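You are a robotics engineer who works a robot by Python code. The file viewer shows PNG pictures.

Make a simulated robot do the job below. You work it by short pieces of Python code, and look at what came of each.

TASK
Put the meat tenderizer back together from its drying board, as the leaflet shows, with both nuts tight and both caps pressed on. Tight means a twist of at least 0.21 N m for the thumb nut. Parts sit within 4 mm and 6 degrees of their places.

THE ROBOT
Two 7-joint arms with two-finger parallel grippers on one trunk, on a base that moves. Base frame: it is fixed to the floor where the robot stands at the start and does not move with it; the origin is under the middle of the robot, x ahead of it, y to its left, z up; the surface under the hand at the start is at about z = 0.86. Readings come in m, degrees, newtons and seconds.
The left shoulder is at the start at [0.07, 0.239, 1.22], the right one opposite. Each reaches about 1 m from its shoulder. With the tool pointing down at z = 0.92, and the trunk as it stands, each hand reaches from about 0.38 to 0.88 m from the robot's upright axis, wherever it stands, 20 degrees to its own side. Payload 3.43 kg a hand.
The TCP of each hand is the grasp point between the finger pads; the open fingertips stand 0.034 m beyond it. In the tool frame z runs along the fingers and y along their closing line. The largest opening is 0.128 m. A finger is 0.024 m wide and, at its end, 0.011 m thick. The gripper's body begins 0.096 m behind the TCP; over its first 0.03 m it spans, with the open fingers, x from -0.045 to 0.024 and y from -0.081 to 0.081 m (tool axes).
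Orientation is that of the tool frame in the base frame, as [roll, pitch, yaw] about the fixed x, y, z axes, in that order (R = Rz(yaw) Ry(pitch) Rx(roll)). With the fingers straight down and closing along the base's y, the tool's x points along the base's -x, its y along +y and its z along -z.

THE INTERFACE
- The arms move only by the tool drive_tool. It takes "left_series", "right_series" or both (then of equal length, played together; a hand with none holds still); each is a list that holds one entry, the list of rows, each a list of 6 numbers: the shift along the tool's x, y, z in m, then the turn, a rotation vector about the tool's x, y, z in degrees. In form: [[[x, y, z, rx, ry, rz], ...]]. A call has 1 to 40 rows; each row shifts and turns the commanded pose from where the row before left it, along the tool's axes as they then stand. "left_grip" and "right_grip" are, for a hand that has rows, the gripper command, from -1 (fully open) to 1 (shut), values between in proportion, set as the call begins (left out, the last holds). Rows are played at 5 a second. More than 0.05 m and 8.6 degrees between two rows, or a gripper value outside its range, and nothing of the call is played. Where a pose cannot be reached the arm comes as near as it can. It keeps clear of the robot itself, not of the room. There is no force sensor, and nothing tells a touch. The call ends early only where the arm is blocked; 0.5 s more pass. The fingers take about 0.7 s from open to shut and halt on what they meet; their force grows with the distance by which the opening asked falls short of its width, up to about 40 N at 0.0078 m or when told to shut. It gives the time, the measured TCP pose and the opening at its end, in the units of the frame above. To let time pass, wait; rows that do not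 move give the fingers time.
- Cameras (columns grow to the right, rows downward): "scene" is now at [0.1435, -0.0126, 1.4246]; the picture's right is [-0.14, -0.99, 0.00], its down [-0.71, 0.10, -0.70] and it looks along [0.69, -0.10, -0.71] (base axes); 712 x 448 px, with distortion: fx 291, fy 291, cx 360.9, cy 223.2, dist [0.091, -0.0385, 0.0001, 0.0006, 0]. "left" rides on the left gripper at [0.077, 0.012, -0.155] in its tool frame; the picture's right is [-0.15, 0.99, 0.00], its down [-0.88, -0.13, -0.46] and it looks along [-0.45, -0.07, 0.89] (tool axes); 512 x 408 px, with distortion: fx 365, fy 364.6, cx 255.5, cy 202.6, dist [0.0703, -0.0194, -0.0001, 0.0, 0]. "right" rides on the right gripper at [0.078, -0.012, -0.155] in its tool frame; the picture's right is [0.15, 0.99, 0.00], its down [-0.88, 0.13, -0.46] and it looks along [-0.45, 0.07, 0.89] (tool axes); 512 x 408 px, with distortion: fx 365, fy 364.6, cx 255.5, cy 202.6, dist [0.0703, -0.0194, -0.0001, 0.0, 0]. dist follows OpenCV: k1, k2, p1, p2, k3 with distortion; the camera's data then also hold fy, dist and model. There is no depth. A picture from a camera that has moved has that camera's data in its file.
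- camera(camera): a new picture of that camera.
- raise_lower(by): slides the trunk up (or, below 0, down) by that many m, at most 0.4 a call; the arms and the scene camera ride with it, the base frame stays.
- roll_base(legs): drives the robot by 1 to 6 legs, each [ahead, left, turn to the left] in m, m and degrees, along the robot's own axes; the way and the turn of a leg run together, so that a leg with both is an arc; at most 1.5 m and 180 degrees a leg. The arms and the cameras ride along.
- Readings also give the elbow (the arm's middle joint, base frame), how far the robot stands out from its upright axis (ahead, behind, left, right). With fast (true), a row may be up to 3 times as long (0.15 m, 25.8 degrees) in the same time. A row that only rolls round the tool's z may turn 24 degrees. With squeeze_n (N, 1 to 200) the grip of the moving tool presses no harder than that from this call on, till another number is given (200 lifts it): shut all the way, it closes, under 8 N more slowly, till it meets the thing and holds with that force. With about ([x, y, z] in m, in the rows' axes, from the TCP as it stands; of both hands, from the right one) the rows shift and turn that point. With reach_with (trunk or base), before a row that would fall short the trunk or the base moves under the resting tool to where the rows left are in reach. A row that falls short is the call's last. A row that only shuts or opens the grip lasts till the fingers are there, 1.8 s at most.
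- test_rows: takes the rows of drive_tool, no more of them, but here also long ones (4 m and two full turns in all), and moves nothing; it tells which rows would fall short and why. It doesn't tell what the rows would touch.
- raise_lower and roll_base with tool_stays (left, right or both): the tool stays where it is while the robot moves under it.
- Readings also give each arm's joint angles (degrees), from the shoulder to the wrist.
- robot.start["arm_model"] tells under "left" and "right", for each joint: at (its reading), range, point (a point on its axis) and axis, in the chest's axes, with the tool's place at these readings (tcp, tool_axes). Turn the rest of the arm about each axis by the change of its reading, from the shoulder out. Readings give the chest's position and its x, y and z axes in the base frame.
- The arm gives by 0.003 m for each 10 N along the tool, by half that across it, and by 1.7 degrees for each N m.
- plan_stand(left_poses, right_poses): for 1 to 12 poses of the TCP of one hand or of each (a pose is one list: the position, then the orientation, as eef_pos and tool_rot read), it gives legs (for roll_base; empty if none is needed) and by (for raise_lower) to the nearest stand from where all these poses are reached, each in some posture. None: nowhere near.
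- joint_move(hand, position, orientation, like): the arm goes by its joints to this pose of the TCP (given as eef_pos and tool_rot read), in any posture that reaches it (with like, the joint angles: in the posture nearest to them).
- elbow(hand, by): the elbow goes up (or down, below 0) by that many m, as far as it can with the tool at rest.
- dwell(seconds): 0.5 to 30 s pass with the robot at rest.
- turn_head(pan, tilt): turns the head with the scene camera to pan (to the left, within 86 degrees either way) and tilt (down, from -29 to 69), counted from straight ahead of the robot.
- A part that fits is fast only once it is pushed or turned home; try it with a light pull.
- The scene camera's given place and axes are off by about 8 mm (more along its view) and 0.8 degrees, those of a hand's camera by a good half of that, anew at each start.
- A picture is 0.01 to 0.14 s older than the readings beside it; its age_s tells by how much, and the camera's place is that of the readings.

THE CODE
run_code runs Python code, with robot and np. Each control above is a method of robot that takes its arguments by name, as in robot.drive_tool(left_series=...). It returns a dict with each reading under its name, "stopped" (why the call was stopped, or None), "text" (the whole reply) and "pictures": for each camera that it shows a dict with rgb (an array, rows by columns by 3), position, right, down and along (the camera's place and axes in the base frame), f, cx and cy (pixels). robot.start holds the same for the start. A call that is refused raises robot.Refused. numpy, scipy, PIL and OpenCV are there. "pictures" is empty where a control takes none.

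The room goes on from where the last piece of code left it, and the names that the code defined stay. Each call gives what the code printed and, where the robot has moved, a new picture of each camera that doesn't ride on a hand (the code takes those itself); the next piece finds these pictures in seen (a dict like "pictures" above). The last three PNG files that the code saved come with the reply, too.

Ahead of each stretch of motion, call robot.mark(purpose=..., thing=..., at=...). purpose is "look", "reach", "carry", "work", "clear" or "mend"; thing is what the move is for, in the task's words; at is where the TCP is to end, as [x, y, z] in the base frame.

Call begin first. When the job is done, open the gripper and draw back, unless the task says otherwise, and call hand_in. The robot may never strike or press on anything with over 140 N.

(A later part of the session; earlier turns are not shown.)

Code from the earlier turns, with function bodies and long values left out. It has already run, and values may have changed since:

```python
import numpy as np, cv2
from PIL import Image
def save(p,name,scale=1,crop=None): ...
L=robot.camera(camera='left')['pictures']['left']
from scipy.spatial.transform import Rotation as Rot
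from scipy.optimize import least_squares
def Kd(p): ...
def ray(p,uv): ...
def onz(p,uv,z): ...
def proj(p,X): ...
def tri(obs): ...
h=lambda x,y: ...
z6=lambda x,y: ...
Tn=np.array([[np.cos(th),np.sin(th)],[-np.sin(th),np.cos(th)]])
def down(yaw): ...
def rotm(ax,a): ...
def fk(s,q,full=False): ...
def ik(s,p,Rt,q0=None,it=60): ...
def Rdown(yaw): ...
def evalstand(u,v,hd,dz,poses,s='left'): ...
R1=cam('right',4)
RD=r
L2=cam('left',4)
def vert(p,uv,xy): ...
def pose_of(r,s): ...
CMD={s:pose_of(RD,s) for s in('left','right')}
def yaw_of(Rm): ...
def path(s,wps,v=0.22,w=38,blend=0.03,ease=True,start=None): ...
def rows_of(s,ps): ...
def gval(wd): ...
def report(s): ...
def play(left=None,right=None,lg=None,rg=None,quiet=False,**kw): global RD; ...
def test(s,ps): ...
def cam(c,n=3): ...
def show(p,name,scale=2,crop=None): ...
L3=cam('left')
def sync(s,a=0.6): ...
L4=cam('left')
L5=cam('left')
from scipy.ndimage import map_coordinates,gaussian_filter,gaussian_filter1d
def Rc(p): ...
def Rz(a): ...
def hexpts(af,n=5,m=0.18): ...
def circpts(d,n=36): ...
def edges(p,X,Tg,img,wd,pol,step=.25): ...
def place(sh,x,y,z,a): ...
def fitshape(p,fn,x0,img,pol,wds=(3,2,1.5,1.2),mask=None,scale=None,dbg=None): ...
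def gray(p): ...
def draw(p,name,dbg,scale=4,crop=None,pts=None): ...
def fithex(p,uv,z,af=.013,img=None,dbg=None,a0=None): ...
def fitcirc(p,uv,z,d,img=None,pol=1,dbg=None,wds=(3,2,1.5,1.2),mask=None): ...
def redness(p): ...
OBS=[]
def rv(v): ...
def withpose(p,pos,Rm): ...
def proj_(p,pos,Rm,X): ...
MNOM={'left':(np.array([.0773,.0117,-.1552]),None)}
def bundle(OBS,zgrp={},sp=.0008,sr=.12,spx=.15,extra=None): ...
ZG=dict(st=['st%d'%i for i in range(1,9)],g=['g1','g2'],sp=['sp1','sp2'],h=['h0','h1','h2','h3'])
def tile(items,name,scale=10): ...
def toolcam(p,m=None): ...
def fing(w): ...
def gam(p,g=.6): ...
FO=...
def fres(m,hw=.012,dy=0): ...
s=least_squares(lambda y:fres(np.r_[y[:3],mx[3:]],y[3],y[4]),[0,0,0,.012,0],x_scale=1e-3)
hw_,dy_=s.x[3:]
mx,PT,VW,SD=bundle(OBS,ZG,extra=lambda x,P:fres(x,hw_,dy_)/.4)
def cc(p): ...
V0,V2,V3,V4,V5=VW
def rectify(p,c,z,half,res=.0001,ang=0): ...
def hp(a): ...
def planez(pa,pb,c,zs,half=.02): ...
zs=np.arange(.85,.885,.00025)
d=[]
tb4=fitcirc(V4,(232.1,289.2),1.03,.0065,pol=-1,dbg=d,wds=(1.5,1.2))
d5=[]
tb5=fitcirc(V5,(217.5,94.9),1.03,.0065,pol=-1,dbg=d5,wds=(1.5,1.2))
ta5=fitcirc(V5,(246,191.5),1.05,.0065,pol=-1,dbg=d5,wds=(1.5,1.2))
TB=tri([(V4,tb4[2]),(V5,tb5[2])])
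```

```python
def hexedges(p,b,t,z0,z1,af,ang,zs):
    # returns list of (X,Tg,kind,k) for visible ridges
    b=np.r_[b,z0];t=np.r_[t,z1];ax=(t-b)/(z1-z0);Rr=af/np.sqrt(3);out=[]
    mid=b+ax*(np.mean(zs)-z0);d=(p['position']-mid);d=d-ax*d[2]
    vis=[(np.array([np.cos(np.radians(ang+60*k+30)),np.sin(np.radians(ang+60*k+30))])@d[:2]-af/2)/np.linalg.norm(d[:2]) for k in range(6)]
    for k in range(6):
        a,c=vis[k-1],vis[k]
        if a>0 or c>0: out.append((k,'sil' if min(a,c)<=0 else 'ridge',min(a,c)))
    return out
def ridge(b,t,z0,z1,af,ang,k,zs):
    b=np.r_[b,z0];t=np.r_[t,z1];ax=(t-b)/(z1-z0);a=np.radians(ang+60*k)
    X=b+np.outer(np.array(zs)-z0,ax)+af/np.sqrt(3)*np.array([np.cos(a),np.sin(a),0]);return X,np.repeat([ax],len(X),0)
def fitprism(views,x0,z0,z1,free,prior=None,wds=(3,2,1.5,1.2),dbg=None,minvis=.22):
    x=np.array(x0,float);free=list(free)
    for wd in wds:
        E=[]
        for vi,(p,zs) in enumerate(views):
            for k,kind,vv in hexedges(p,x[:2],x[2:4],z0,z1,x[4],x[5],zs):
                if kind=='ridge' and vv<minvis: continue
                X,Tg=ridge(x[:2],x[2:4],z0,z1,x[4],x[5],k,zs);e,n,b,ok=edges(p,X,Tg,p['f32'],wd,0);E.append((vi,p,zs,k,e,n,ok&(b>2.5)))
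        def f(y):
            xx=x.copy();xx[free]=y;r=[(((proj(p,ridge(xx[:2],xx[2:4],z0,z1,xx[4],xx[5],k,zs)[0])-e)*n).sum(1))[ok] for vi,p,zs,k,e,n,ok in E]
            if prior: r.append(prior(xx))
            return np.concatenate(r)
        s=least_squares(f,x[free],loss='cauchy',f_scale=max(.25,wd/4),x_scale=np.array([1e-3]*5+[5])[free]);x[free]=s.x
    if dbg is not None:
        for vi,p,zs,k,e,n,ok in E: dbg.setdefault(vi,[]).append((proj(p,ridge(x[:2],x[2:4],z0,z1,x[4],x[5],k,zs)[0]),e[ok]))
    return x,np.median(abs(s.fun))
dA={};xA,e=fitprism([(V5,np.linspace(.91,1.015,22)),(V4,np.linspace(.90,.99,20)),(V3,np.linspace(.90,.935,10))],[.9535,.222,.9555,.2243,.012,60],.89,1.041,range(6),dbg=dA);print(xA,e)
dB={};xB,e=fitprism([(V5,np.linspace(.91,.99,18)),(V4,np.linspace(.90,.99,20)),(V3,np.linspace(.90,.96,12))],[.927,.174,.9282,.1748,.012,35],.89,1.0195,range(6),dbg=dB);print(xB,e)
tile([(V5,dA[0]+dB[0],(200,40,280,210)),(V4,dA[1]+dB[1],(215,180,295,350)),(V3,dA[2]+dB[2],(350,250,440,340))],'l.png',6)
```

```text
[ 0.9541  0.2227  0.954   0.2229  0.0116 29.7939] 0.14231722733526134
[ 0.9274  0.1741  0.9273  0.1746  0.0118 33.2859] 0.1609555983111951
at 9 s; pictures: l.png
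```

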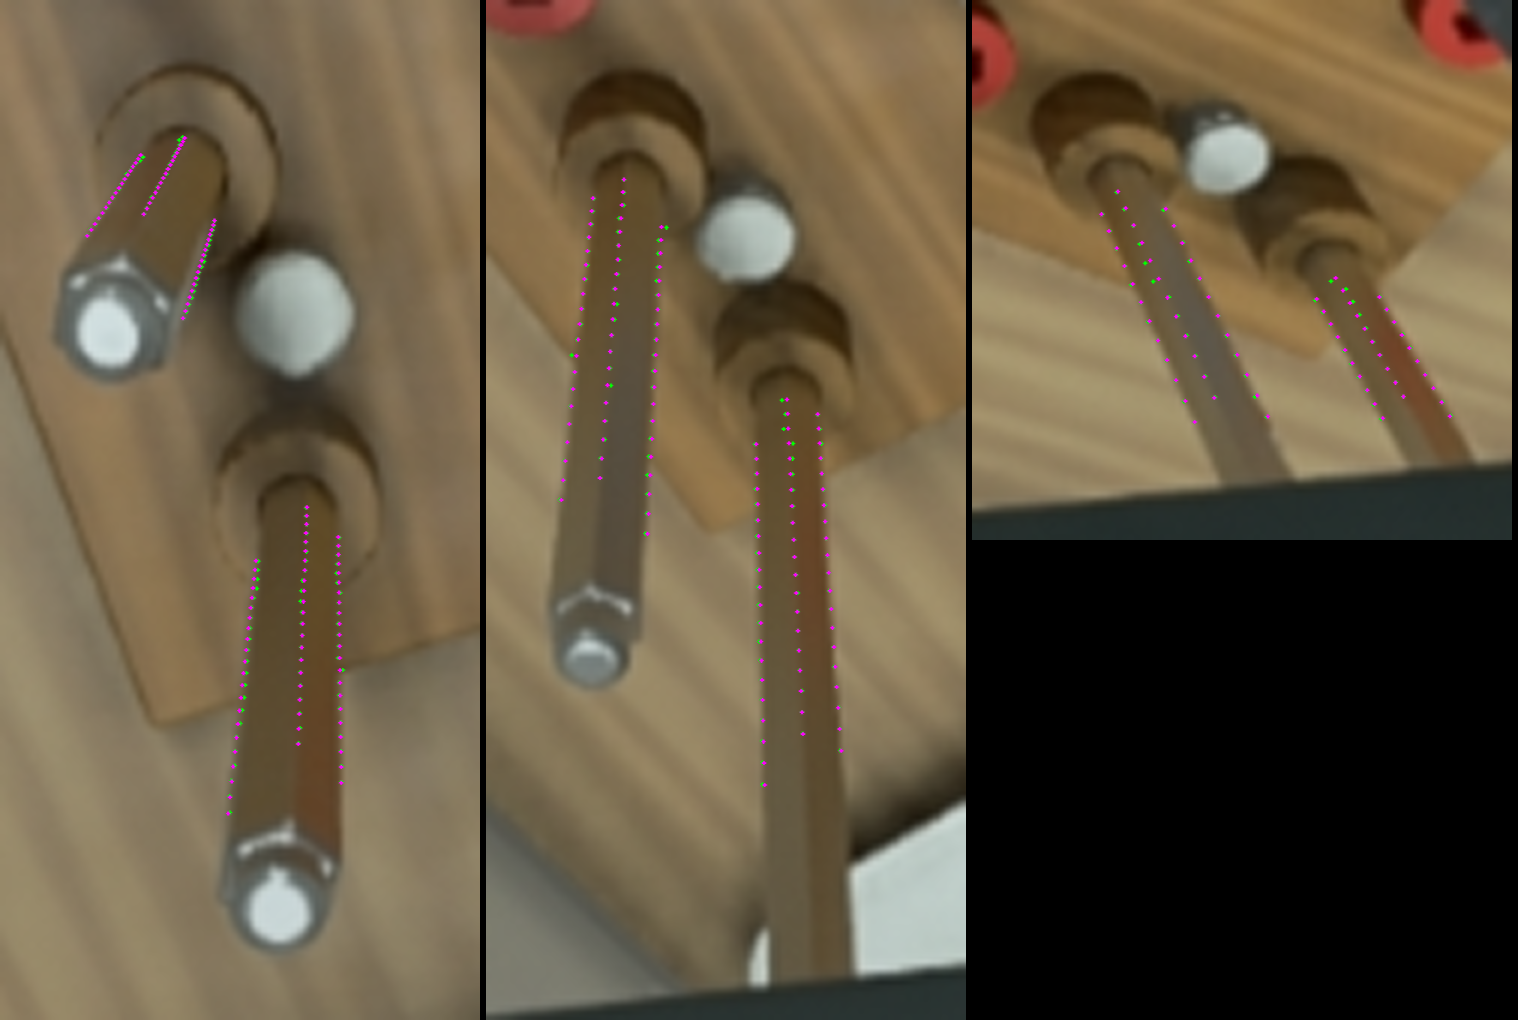

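```python
def ring(p,c,z,r,img,n=360):
    a=np.arange(n)*2*np.pi/n;u=proj(p,np.c_[c[0]+r*np.cos(a),c[1]+r*np.sin(a),np.full(n,z)])
    return a,map_coordinates(img,[u[:,1],u[:,0]],order=3,mode='nearest'),u
def harm(p,c,z,rs,img,k,sign):
    H=0
    for r in rs:
        a,v,u=ring(p,c,z,r,img);H+=sign*(v*np.exp(1j*k*a)).mean()
    return (np.degrees(np.angle(H))/k)%(360/k),abs(H)/len(rs)
def blue(p): return p['f32'][...,2]
for k in ['st%d'%i for i in range(1,9)]+['g1','g2','sp1','sp2','crank']:
    out=[]
    for (p,kk,uv) in OBS:
        if kk!=k: continue
        v=VW[[L,L2,L3,L4,L5].index(p) if False else [id(q) for q in(L,L2,L3,L4,L5)].index(id(p))];c=PT[k]
        hx=harm(v,c,c[2],[.0063,.0067,.007],redness(v) if k[:2]=='sp' else gray(v),6,-1)
        if k[:2]=='st': t=harm(v,c,.870,[.024,.0255],blue(v),10,1)
        elif k[0]=='g': t=harm(v,c,c[2],[.0215,.023],v['f32'][...,1],12,1)
        else: t=(0,0)
        out.append('%.1f(%d)/%.1f(%d)'%(hx+t))
    print(k,out)
for uv in [(0,247),(340,548),(240,455)]: X=onz(V4,h(*uv),.86);print(X,Tn@X[:2])
for uv in [(70,0),(300,375),(505,685)]: X=onz(V5,h(*uv),.86);print(X,Tn@X[:2])
im=np.hstack([rectify(V4,PT['st2'],.870,.035,.00014),rectify(V4,PT['g1'],.879,.035,.00014),rectify(V0,PT['g2'],.879,.035,.00014)]);save(im.clip(0,255).astype(np.uint8),'l.png')
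a=R1['f32'][::-1,::-1];src=np.float32([[70+908/5-.5,30+398/5-.5],[70+1305/5-.5,30+401/5-.5],[70+1285/5-.5,30+568/5-.5],[70+909/5-.5,30+564/5-.5]])
Hh=cv2.getPerspectiveTransform(src,np.float32([[50,100],[1150,100],[1150,600],[50,600]]));b=cv2.warpPerspective(a,Hh,(1200,900),flags=cv2.INTER_CUBIC)
b=b+1.5*(b-cv2.GaussianBlur(b,(0,0),14));save(b.clip(0,255).astype(np.uint8),'r.png')
```

```text
st1 ['33.6(8)/3.4(25)', '33.1(7)/3.0(18)']
st2 ['31.5(4)/1.0(14)', '31.8(9)/4.5(14)', '31.1(13)/1.3(43)', '31.1(19)/1.9(33)']
st3 ['54.7(4)/13.6(16)', '55.6(9)/14.3(23)', '57.0(13)/14.4(42)']
st4 ['48.0(5)/32.7(18)', '49.7(10)/32.4(30)', '51.1(18)/32.4(45)']
st5 ['32.8(3)/25.2(13)', '33.3(8)/29.2(23)', '33.2(12)/27.3(33)']
st6 ['33.4(6)/30.0(22)', '35.0(10)/31.3(33)', '37.9(11)/31.3(35)']
st7 ['57.5(7)/5.2(31)', '59.4(12)/5.1(37)', '59.6(14)/5.1(41)']
st8 ['38.5(7)/30.6(32)', '34.9(12)/30.4(37)', '36.0(16)/29.2(20)']
g1 ['11.1(7)/12.9(36)', '12.2(9)/12.8(27)', '12.6(7)/12.8(14)']
g2 ['29.3(8)/2.8(38)']
sp1 ['36.0(0)/0.0(0)', '32.3(1)/0.0(0)', '30.9(1)/0.0(0)']
sp2 ['57.1(0)/0.0(0)', '59.6(0)/0.0(0)', '2.1(1)/0.0(0)', '59.6(2)/0.0(0)']
crank ['32.3(7)/0.0(0)', '30.7(9)/0.0(0)', '30.5(11)/0.0(0)']
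[ 0.9721 -0.0833  0.86  ] [0.935  0.2787]
[1.0688 0.1468 0.86  ] [0.9406 0.5283]
[1.0329 0.066  0.86  ] [0.9369 0.4399]
[1.0113 0.0107 0.86  ] [0.937  0.3806]
[1.0918 0.1939 0.86  ] [0.9447 0.5806]
[1.1884 0.4477 0.86  ] [0.9416 0.8521]
at 9 s; pictures: l.png, r.png
```

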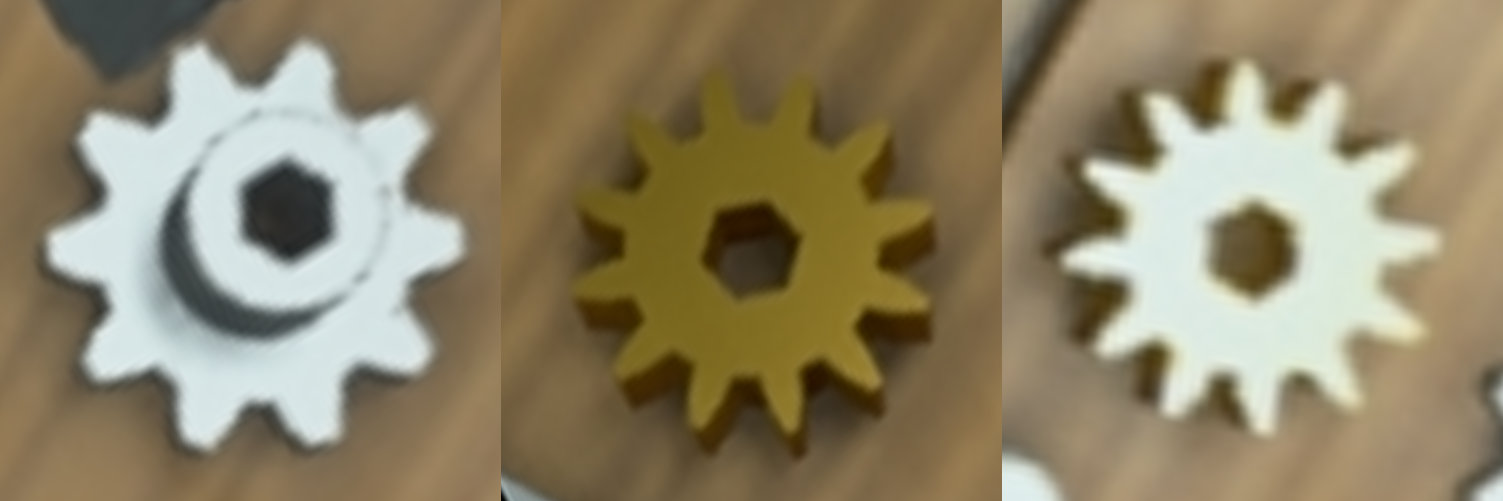

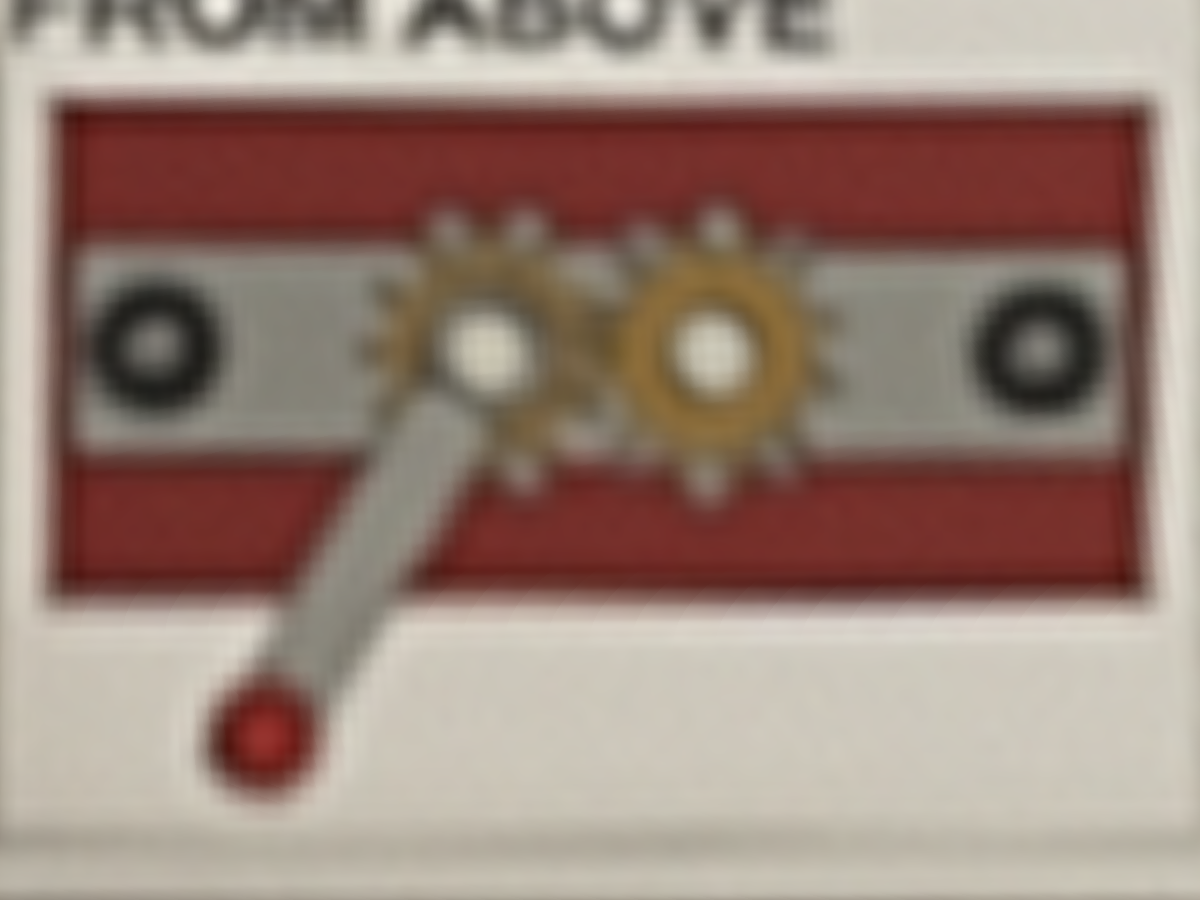

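```python
def mount(): pos,Rm=MNOM['left'];return pos+Rm@mx[:3],Rm@rv(mx[3:])
def toolpose(v):
    mp,mR=mount();tR=Rc(v)@mR.T;return v['position']-tR@mp,tR
def desc(tp):
    p,Rm=tp;return 'pos %s yaw %.2f tilt %s'%(p.round(4),yaw_of(Rm),np.degrees(Rm[:2,2]).round(2))
for v in VW[2:]: print(desc(toolpose(v)),'|cmd',desc(v['cmd']['left']))
CMD['left']=toolpose(V5)
play(left=path('left',[([.954,.2228,1.082],33),([.954,.2228,1.06],29.8),([.954,.2228,.995],29.8)],v=[.15,.12,.10]),lg=gval(0.036))
L6=cam('left');print(desc(toolpose(cc(L6))));show(L6,'l.png')
```

```text
pos [0.6819 0.0309 1.1308] yaw 4.99 tilt [0.24 0.12] |cmd pos [0.68 0.03 1.13] yaw 5.00 tilt [-0.  0.]
pos [0.8189 0.1349 1.1003] yaw 37.75 tilt [-0.06 -0.06] |cmd pos [0.82  0.135 1.1  ] yaw 38.00 tilt [-0.  0.]
pos [0.9376 0.2163 1.101 ] yaw 51.97 tilt [-0.46 -0.61] |cmd pos [0.938 0.216 1.1  ] yaw 52.00 tilt [-0.  0.]
left t 11.0 pos [0.9542 0.2237 0.9948] yaw 29.9 err mm [ 0.2  0.9 -0.2] deg [ 0.29 -0.3   0.1 ] w 0.0358 q [91.3, 55.6, -90.4, 49.3, -90.3, 90.6, -126.2] chz 1.2218 stop None
pos [0.9551 0.2214 0.9935] yaw 29.92 tilt [0.32 0.23]
at 11 s; pictures: scene, l.png
```

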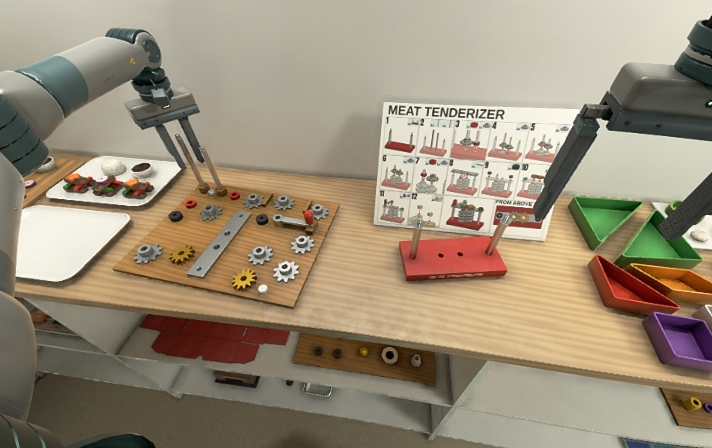

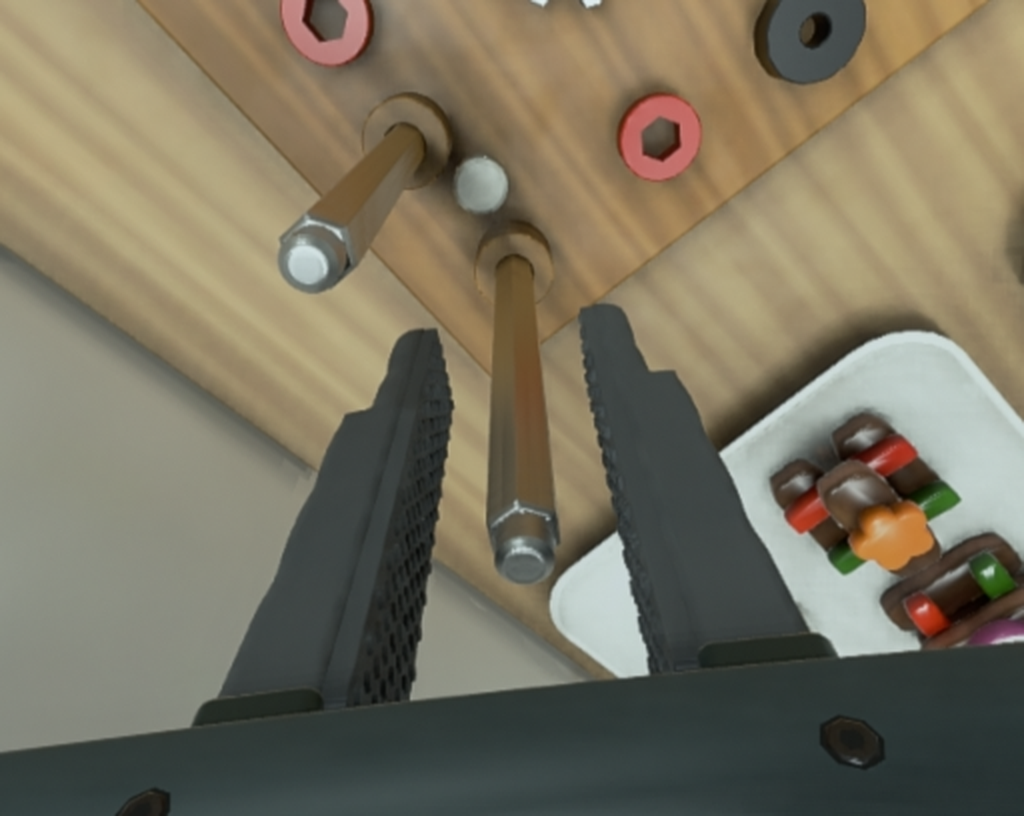

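```python
def pnp(p,obs,sp=.0009,sr=.08,spx=.12,verbose=True):
    v=cc(p);Rm=Rc(v);pos=v['position'];piv=toolpose(v)[0];X=np.array([o[0] for o in obs]);U=np.array([o[1] for o in obs])
    def ps(d): Q=rv(d[3:]);return piv+Q@(pos-piv)+d[:3],Q@Rm
    def f(d):
        e=((proj_(p,*ps(d),X)-U)/spx).ravel();return np.r_[d[:3]/sp,d[3:]/np.radians(sr),np.sign(e)*np.sqrt(8*np.log1p(e*e/8)+1e-12)]
    s=least_squares(f,np.zeros(6),x_scale=1e-3,method='lm');d=s.x
    if verbose: print('pnp',(d[:3]*1e3).round(2),np.degrees(d[3:]).round(2),'res',np.abs(proj_(p,*ps(d),X)-U).max(1).round(2))
    return withpose(p,*ps(d))
v=cc(L6);d=[]
f1=fithex(v,h(660,139),.8778,img=redness(v),dbg=d);tb6=fitcirc(v,h(307,265),1.022,.006,pol=-1,dbg=d,wds=(2,1.5,1.2));c6=fitcirc(v,h(481,185),.877,.016,img=blue(v),pol=-1,dbg=d)
f2=fitcirc(v,h(327,18),.8778,.025,img=redness(v),pol=-1,dbg=d)
print(f1,tb6,c6,f2)
PT['cap2']=np.array([.9328,.202,.8773])
V6=pnp(L6,[(PT['sp1'],f1[2]),(PT['sp2'],f2[2]),(PT['cap2'],c6[2])],spx=.2)
print(desc(toolpose(V6)))
dd={};x,e=fitprism([(V6,np.linspace(.90,1.02,25))],xA,.89,1.041,range(6),prior=lambda x:np.r_[(x[:4]-xA[:4])/.001*.3],dbg=dd);print(x,e)
tp,tR=toolpose(V6);print('shaft in tool',tR.T@(np.r_[x[:2],.89]-tp),tR.T@(np.r_[x[2:4],1.041]-tp))
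print(tri([(V4,tb4[2]),(V5,tb5[2]),(V6,tb6[2])]))
ta6=fitcirc(V6,h(523,563),1.046,.006,img=V6['f32'],pol=0,dbg=d,wds=(2,1.5,1.2));print(ta6,tri([(V5,ta5[2]),(V6,ta6[2])]))
draw(V6,'l.png',d+dd[0],4,(130,0,380,310))
```

```text
(array([ 0.8961,  0.2515,  0.0124, 30.6672]), 0.07395763366173401, array([329.9483,  69.0909])) (array([0.9267, 0.1738, 0.0064]), 0.10600688181686921, array([153.3856, 131.9749])) (array([0.9325, 0.2005, 0.0188]), 0.15467562711330407, array([239.7163,  92.6103])) (array([0.9025, 0.1387, 0.0281]), 0.08256854188622306, array([162.528 ,   7.4624]))
pnp [ 0.56  1.33 -0.01] [ 0.01 -0.    0.07] res [0.02 0.2  0.35]
pos [0.9557 0.2228 0.9935] yaw 30.00 tilt [0.33 0.24]
[ 0.9543  0.2228  0.9536  0.2231  0.0119 30.1558] 0.12048460486252548
shaft in tool [0.0019 0.0007 0.1035] [ 0.0013  0.0013 -0.0475]
(array([0.9282, 0.1748, 1.0196]), [array([0., 0.]), array([-0.1, -0. ]), array([ 0.1, -0. ])])
(array([0.9538, 0.2231, 0.0073]), 0.2033619400184608, array([261.5431, 282.6001])) (array([0.9543, 0.2232, 1.0454]), [array([0., 0.]), array([-0.1, -0. ])])
at 11 s; pictures: l.png
```

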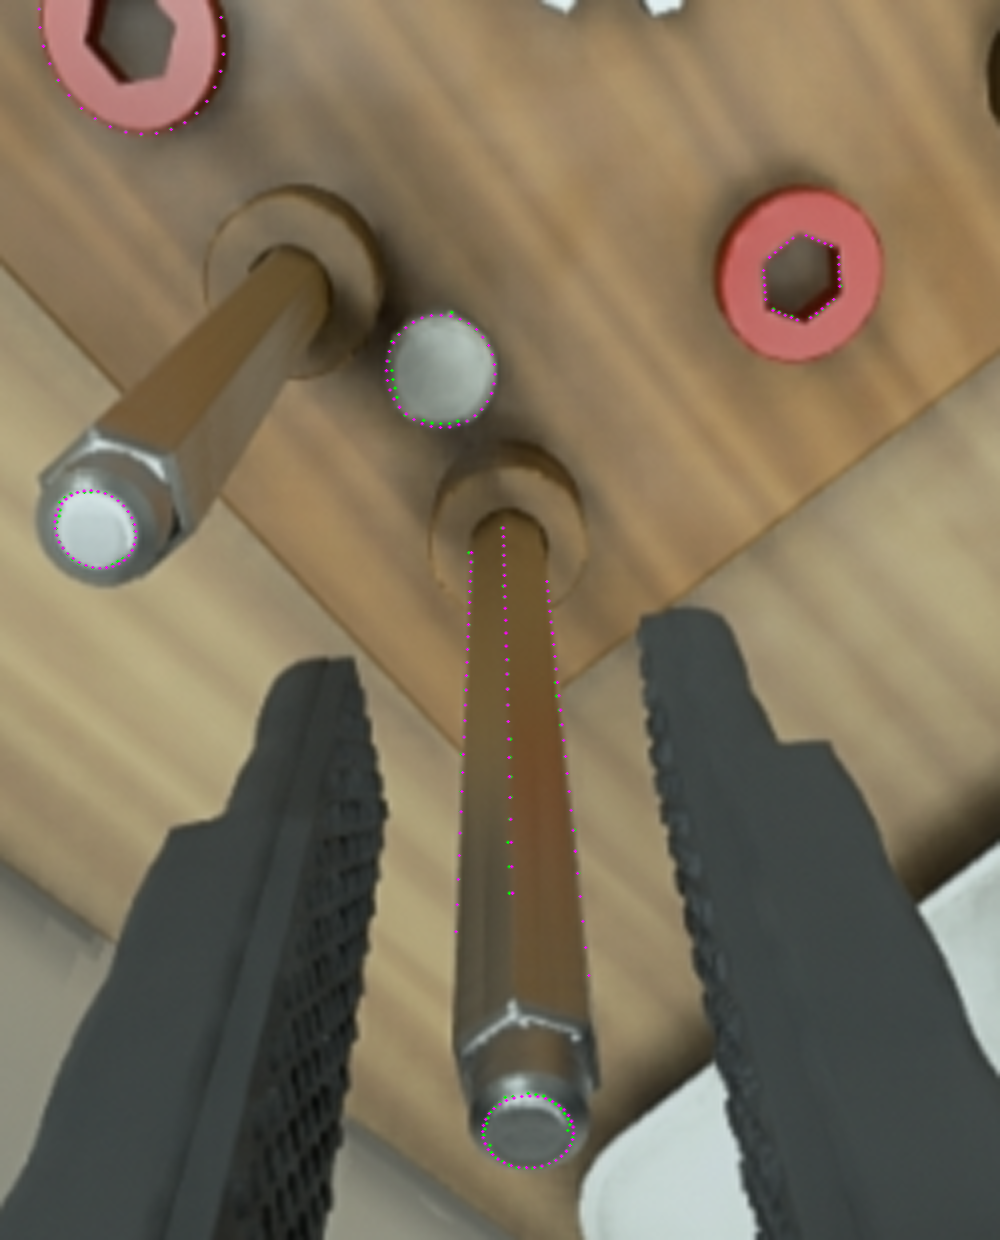

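```python
def rel(s,d=(0,0,0),dyaw=0,tool=False):
    p,Rm=CMD[s];d=np.array(d,float);return (p+(Rm@d if tool else d),Rz(dyaw)@Rm)
def grip(s,val,n=1,**kw):
    return play(**{s:[CMD[s]]*n,s[0]+'g':val},**kw)
q=rel('left',(0.0005,0.001,0),tool=True)
play(left=[q]*5,lg=1)
L7=cam('left')
robot.mark(purpose='carry',thing='long shaft',at=[0.545,-0.33,1.0])
play(left=path('left',[rel('left',(0,0,.05))],v=.08))
L8=cam('left');tile([(L7,[],(170,40,350,330)),(L8,[],(170,40,350,330))],'l.png',4)
```

```text
left t 12.0 pos [0.9537 0.2224 0.9942] yaw 29.9 err mm [ 0.6 -1.  -0.8] deg [ 0.29 -0.3   0.1 ] w 0.0116 q [91.4, 55.9, -90.4, 49.8, -90.3, 90.7, -125.9] chz 1.2218 stop None
left t 13.6 pos [0.9519 0.222  1.0443] yaw 29.9 err mm [-1.2 -1.4 -0.7] deg [ 0.29 -0.3   0.1 ] w 0.0116 q [98.3, 55.1, -94.3, 48.5, -88.4, 94.7, -126.6] chz 1.2169 stop None
at 14 s; pictures: scene, l.png
```

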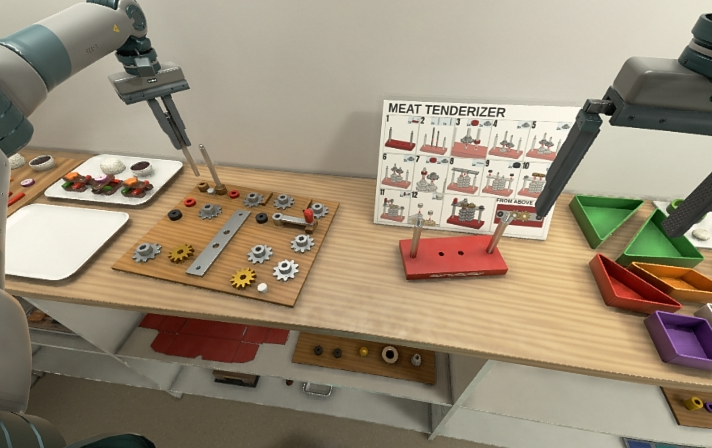

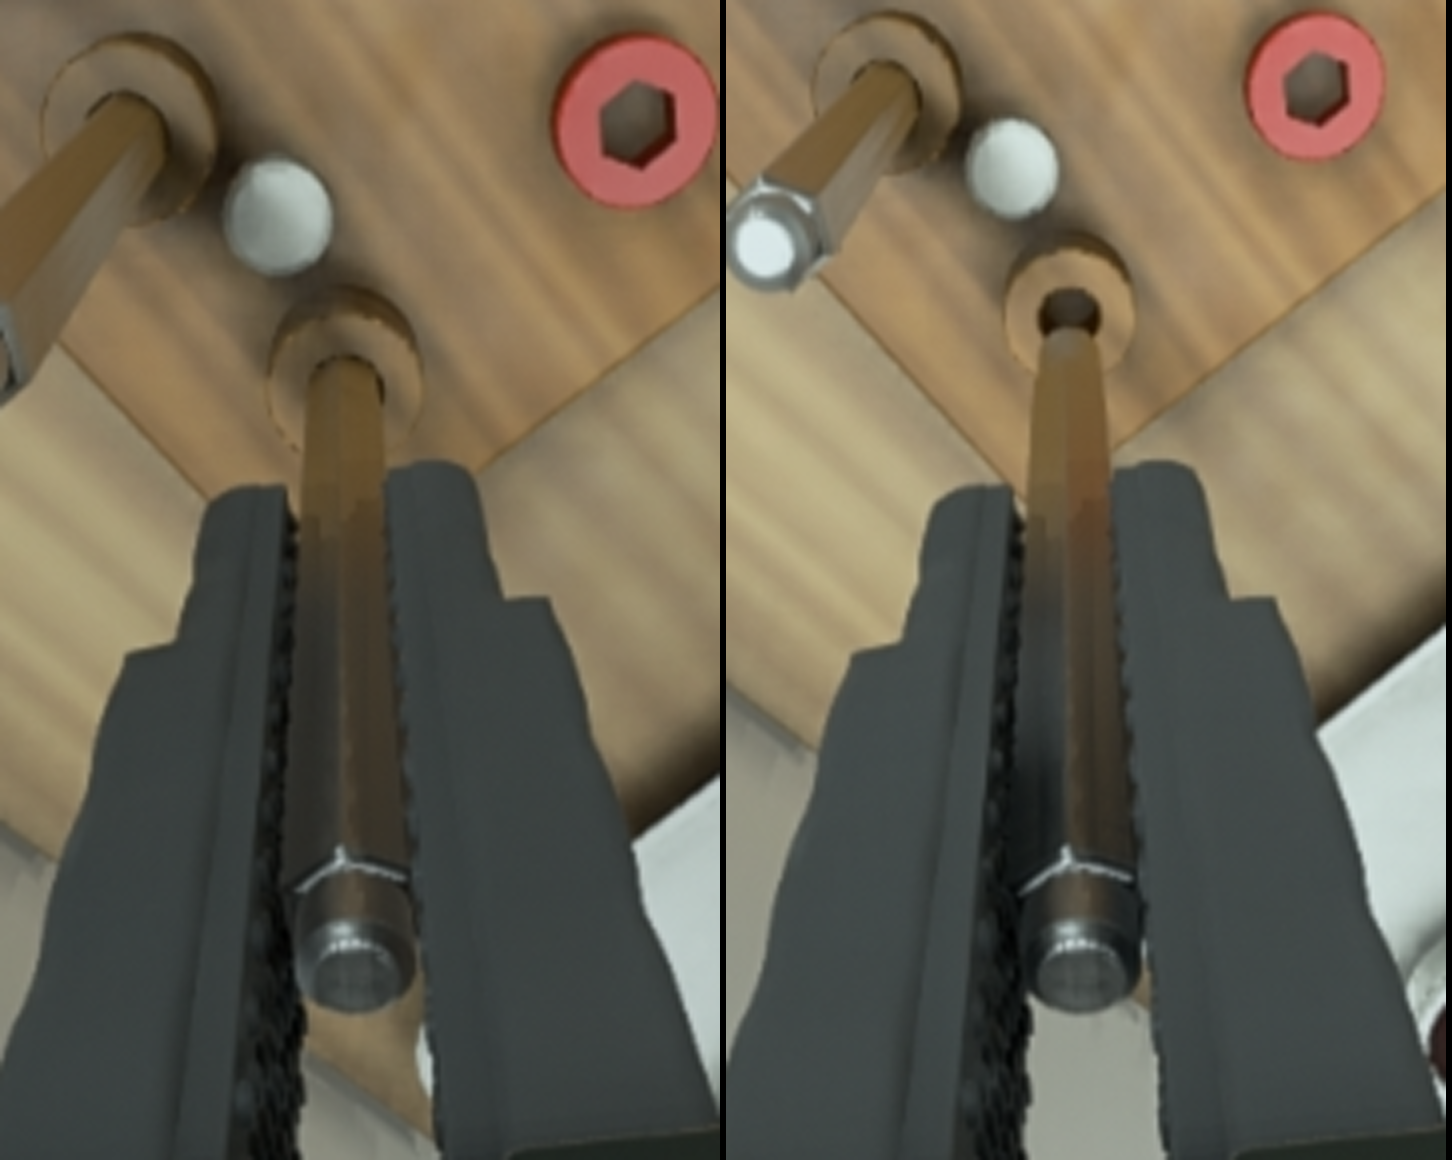

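```python
def Rtilt(hd,t): return Rz(hd)@Rot.from_euler('y',-t,degrees=True).as_matrix()@Rdown(0)
C0=np.array([.537,-.35])
def obspose(hd,dist,z,t):
    Rm=Rtilt(hd,t);c=np.r_[C0-dist*np.array([np.cos(np.radians(hd)),np.sin(np.radians(hd))]),z];return c-Rm@np.array([.078,-.012,-.155]),Rm
Cp=np.array(RD['chest position']);Cq=np.array(RD['chest axes'])
print(Cq)
for a in [(22,.33,1.08,48),(30,.33,1.08,48),(10,.33,1.08,48),(40,.33,1.08,48)]:
    p,Rm=obspose(*a);q,e,m=ik('right',Cq.T@(p-Cp),Cq.T@Rm);print(a,p,q.round(),round(e,4),round(m),Cq@fk('right',q,True)[2][3]+Cp)
sync('right',1)
OB=obspose(25,.33,1.08,48)
pr=path('right',[OB]);test('right',pr)
sync('left',.6)
pl=path('left',[([.885,.215,1.085],30),([.56,-.12,1.12],22),([.497,-.28,1.12],20)]);test('left',pl);print(len(pl),len(pr))
```

```text
[[ 0.8643 -0.5029 -0.0043]
 [ 0.5029  0.8643 -0.0013]
 [ 0.0044 -0.0011  1.    ]]
(22, 0.33, 1.08, 48) [ 0.3817 -0.3998  1.0343] [ 157.  147.  -55.  144.  -66.  115. -172.] 0.1894 0 [ 0.2266 -0.4698  0.9076]
(30, 0.33, 1.08, 48) [ 0.3902 -0.4209  1.0343] [ 157.  147.  -59.  139.  -66.  115. -172.] 0.2083 0 [ 0.2299 -0.4691  0.9069]
(10, 0.33, 1.08, 48) [ 0.3748 -0.3664  1.0343] [ 155.  147.  -51.  144.  -68.  115. -171.] 0.2136 0 [ 0.215  -0.4751  0.913 ]
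(40, 0.33, 1.08, 48) [ 0.4047 -0.4453  1.0343] [ 156.  147.  -64.  128.  -67.  115. -172.] 0.2608 0 [ 0.2285 -0.4712  0.909 ]
every row is in reach
every row is in reach
18 12
at 14 s; pictures: scene
```

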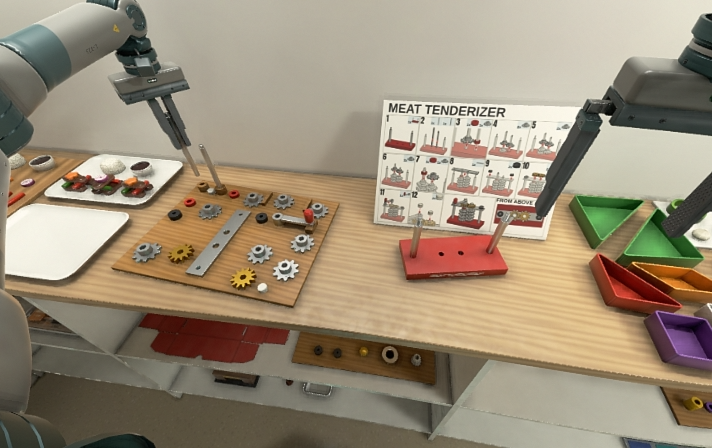

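```python
def ikw(s,p,Rm):
    Cp=np.array(RD['chest position']);Cq=np.array(RD['chest axes'])
    q,e,m=ik(s,Cq@(p-Cp),Cq@Rm,q0=RD[s+'_joint angles']);return q.round(),round(e,4),round(m),(Cq.T@fk(s,q,True)[2][3]+Cp).round(3)
print(ikw('right',*OB))
q,e,m,el=ikw('right',*OB)
if e<.002 and el[2]>1.0:
    play(left=pl,right=pr)
    L9=cam('left');R9=cam('right');show(L9,'l.png');save(R9['rgb'][::-1,::-1],'r.png',2)
```

```text
(array([  73.,   70.,  -75.,  139., -108.,   47., -162.]), np.float64(0.0), 5, array([-0.059, -0.663,  1.173]))
left t 18.7 pos [ 0.4972 -0.2816  1.1159] yaw 20.2 err mm [ 0.2 -1.6 -4.1] deg [ 0.2  -0.25  0.2 ] w 0.0116 q [104.8, 14.6, -88.1, 101.3, -75.3, 92.8, -42.4] chz 1.2213 stop None
right t 18.7 pos [ 0.3826 -0.4077  1.0359] yaw 24.7 err mm [-1.9  0.2  1.6] deg [ 0.31 -0.19 -0.08] w 0.1281 q [66.8, 69.2, -68.2, 139.6, -108.5, 49.3, -162.3] chz 1.2213 stop None
at 19 s; pictures: scene, l.png, r.png
```

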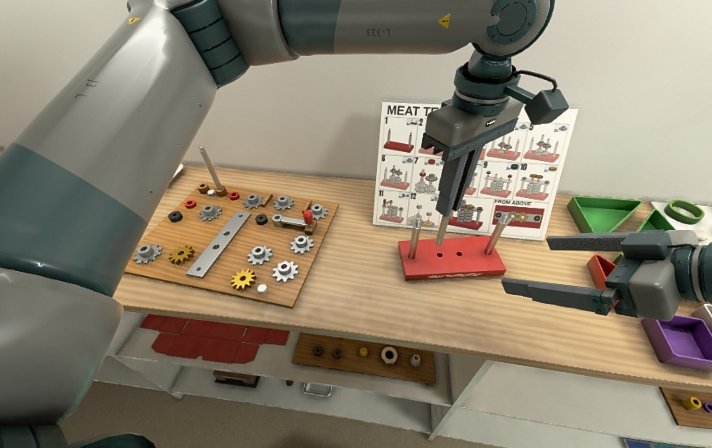

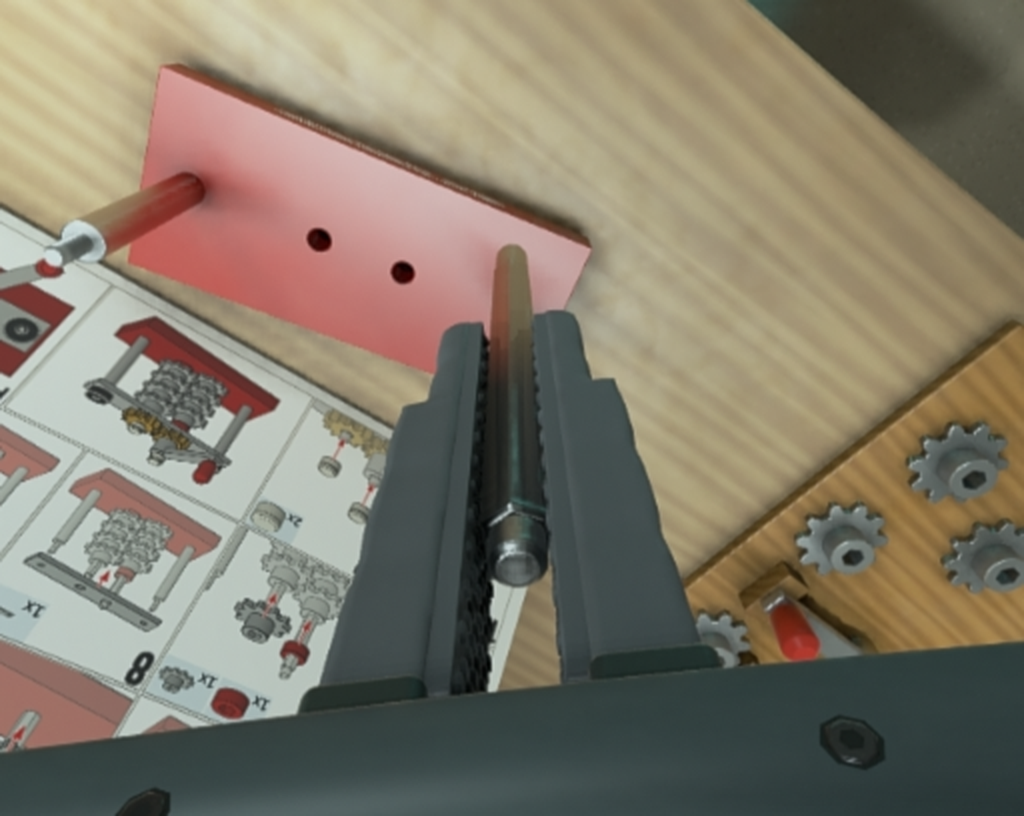

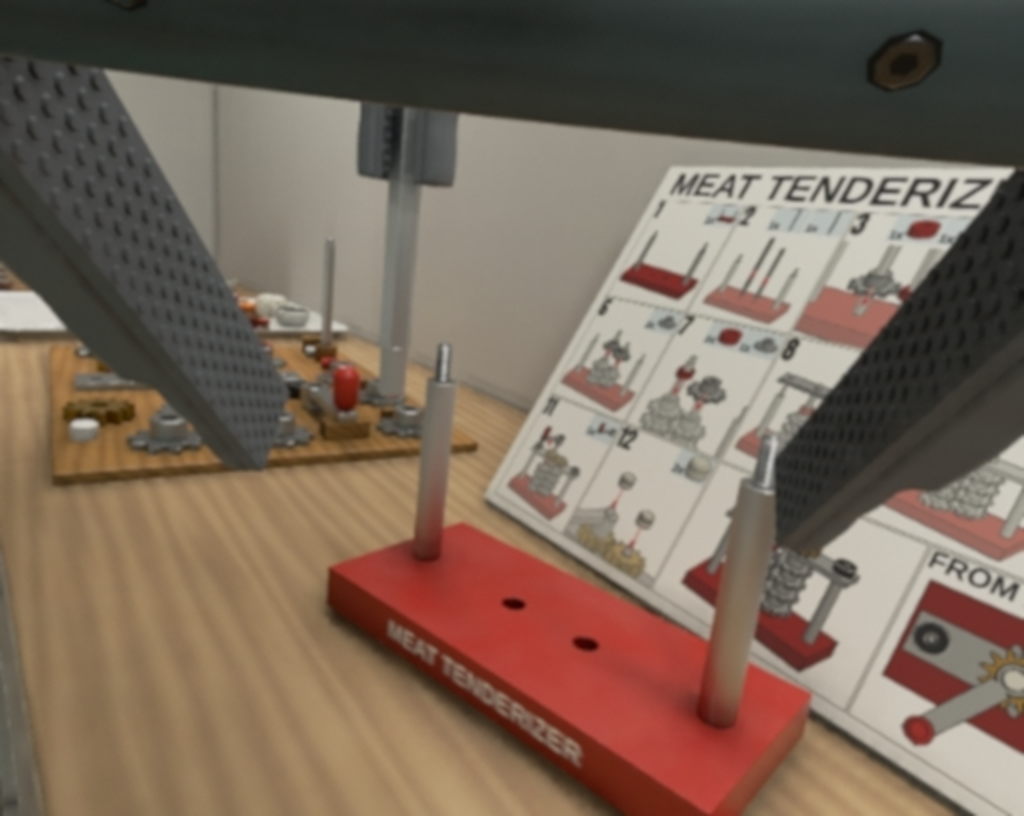

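```python
v=cc(L9);o=[]
for k,uv in dict(st8=(975,481),st6=(853,557),st7=(1010,574)).items():
    f=fithex(v,h(*uv),PT[k][2]);print(k,f);o.append((PT[k],f[2]))
V9=pnp(L9,o);print(desc(toolpose(V9)))
def rectpts(Lx,W,n=(24,12)):
    a=np.linspace(-.46,.46,n[0])*Lx;b=np.linspace(-.42,.42,n[1])*W
    P=np.vstack([np.c_[a,0*a-W/2],np.c_[0*b+Lx/2,b],np.c_[-a,0*a+W/2],np.c_[0*b-Lx/2,-b]])
    T=np.vstack([np.tile([1,0],(len(a),1)),np.tile([0,1],(len(b),1)),np.tile([-1,0],(len(a),1)),np.tile([0,-1],(len(b),1))]);return P,T.astype(float)
hh=lambda x,y:h(1024-x,816-y)
print('LF',tri([(V9,h(592,248)),(V2,hh(697,571))]),'RF',tri([(V9,h(160,66)),(V2,hh(977,422))]))
print('LB',onz(V2,hh(616,444),.886),'RB',onz(V9,h(128,260),.886))
d=[];hl=fitcirc(V9,h(403,272),.886,.012,img=V9['f32'][...,0],dbg=d);hr=fitcirc(V9,h(319,239),.886,.012,img=V9['f32'][...,0],dbg=d);print(hl,hr)
show(L9,'l.png',6,(10,20,230,160));save(R9['rgb'][::-1,::-1],'r.png',6,(160,40,330,240))
```

```text
st8 (array([ 0.6001,  0.0198,  0.0124, 31.9132]), 0.07496210893815981, array([486.638 , 239.5893]))
st6 (array([ 0.6695, -0.0248,  0.0121, 38.9466]), 0.04503780665680041, array([425.967 , 278.4036]))
st7 (array([ 0.6625,  0.074 ,  0.0123, 59.6431]), 0.02277231911107634, array([503.3295, 287.6805]))
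pnp [-0.53 -0.3   0.51] [0.05 0.   0.01] res [0.04 0.08 0.06]
pos [ 0.4949 -0.2816  1.1174] yaw 20.20 tilt [0.29 0.05]
LF (array([ 0.5136, -0.2346,  0.8767]), [array([-0.7,  1.1]), array([-0.4, -1.1])]) RF (array([ 0.4713, -0.4532,  0.8811]), [array([-0.2,  0.3]), array([-0.1, -0.2])])
LB [ 0.609 -0.251  0.886] RB [ 0.5664 -0.469   0.886 ]
(array([ 0.5431, -0.3305,  0.0121]), 0.04318864667919762, array([200.9132, 135.9568])) (array([ 0.5349, -0.3747,  0.0121]), 0.06088477729023587, array([159.1603, 119.5836]))
at 19 s; pictures: l.png, r.png
```

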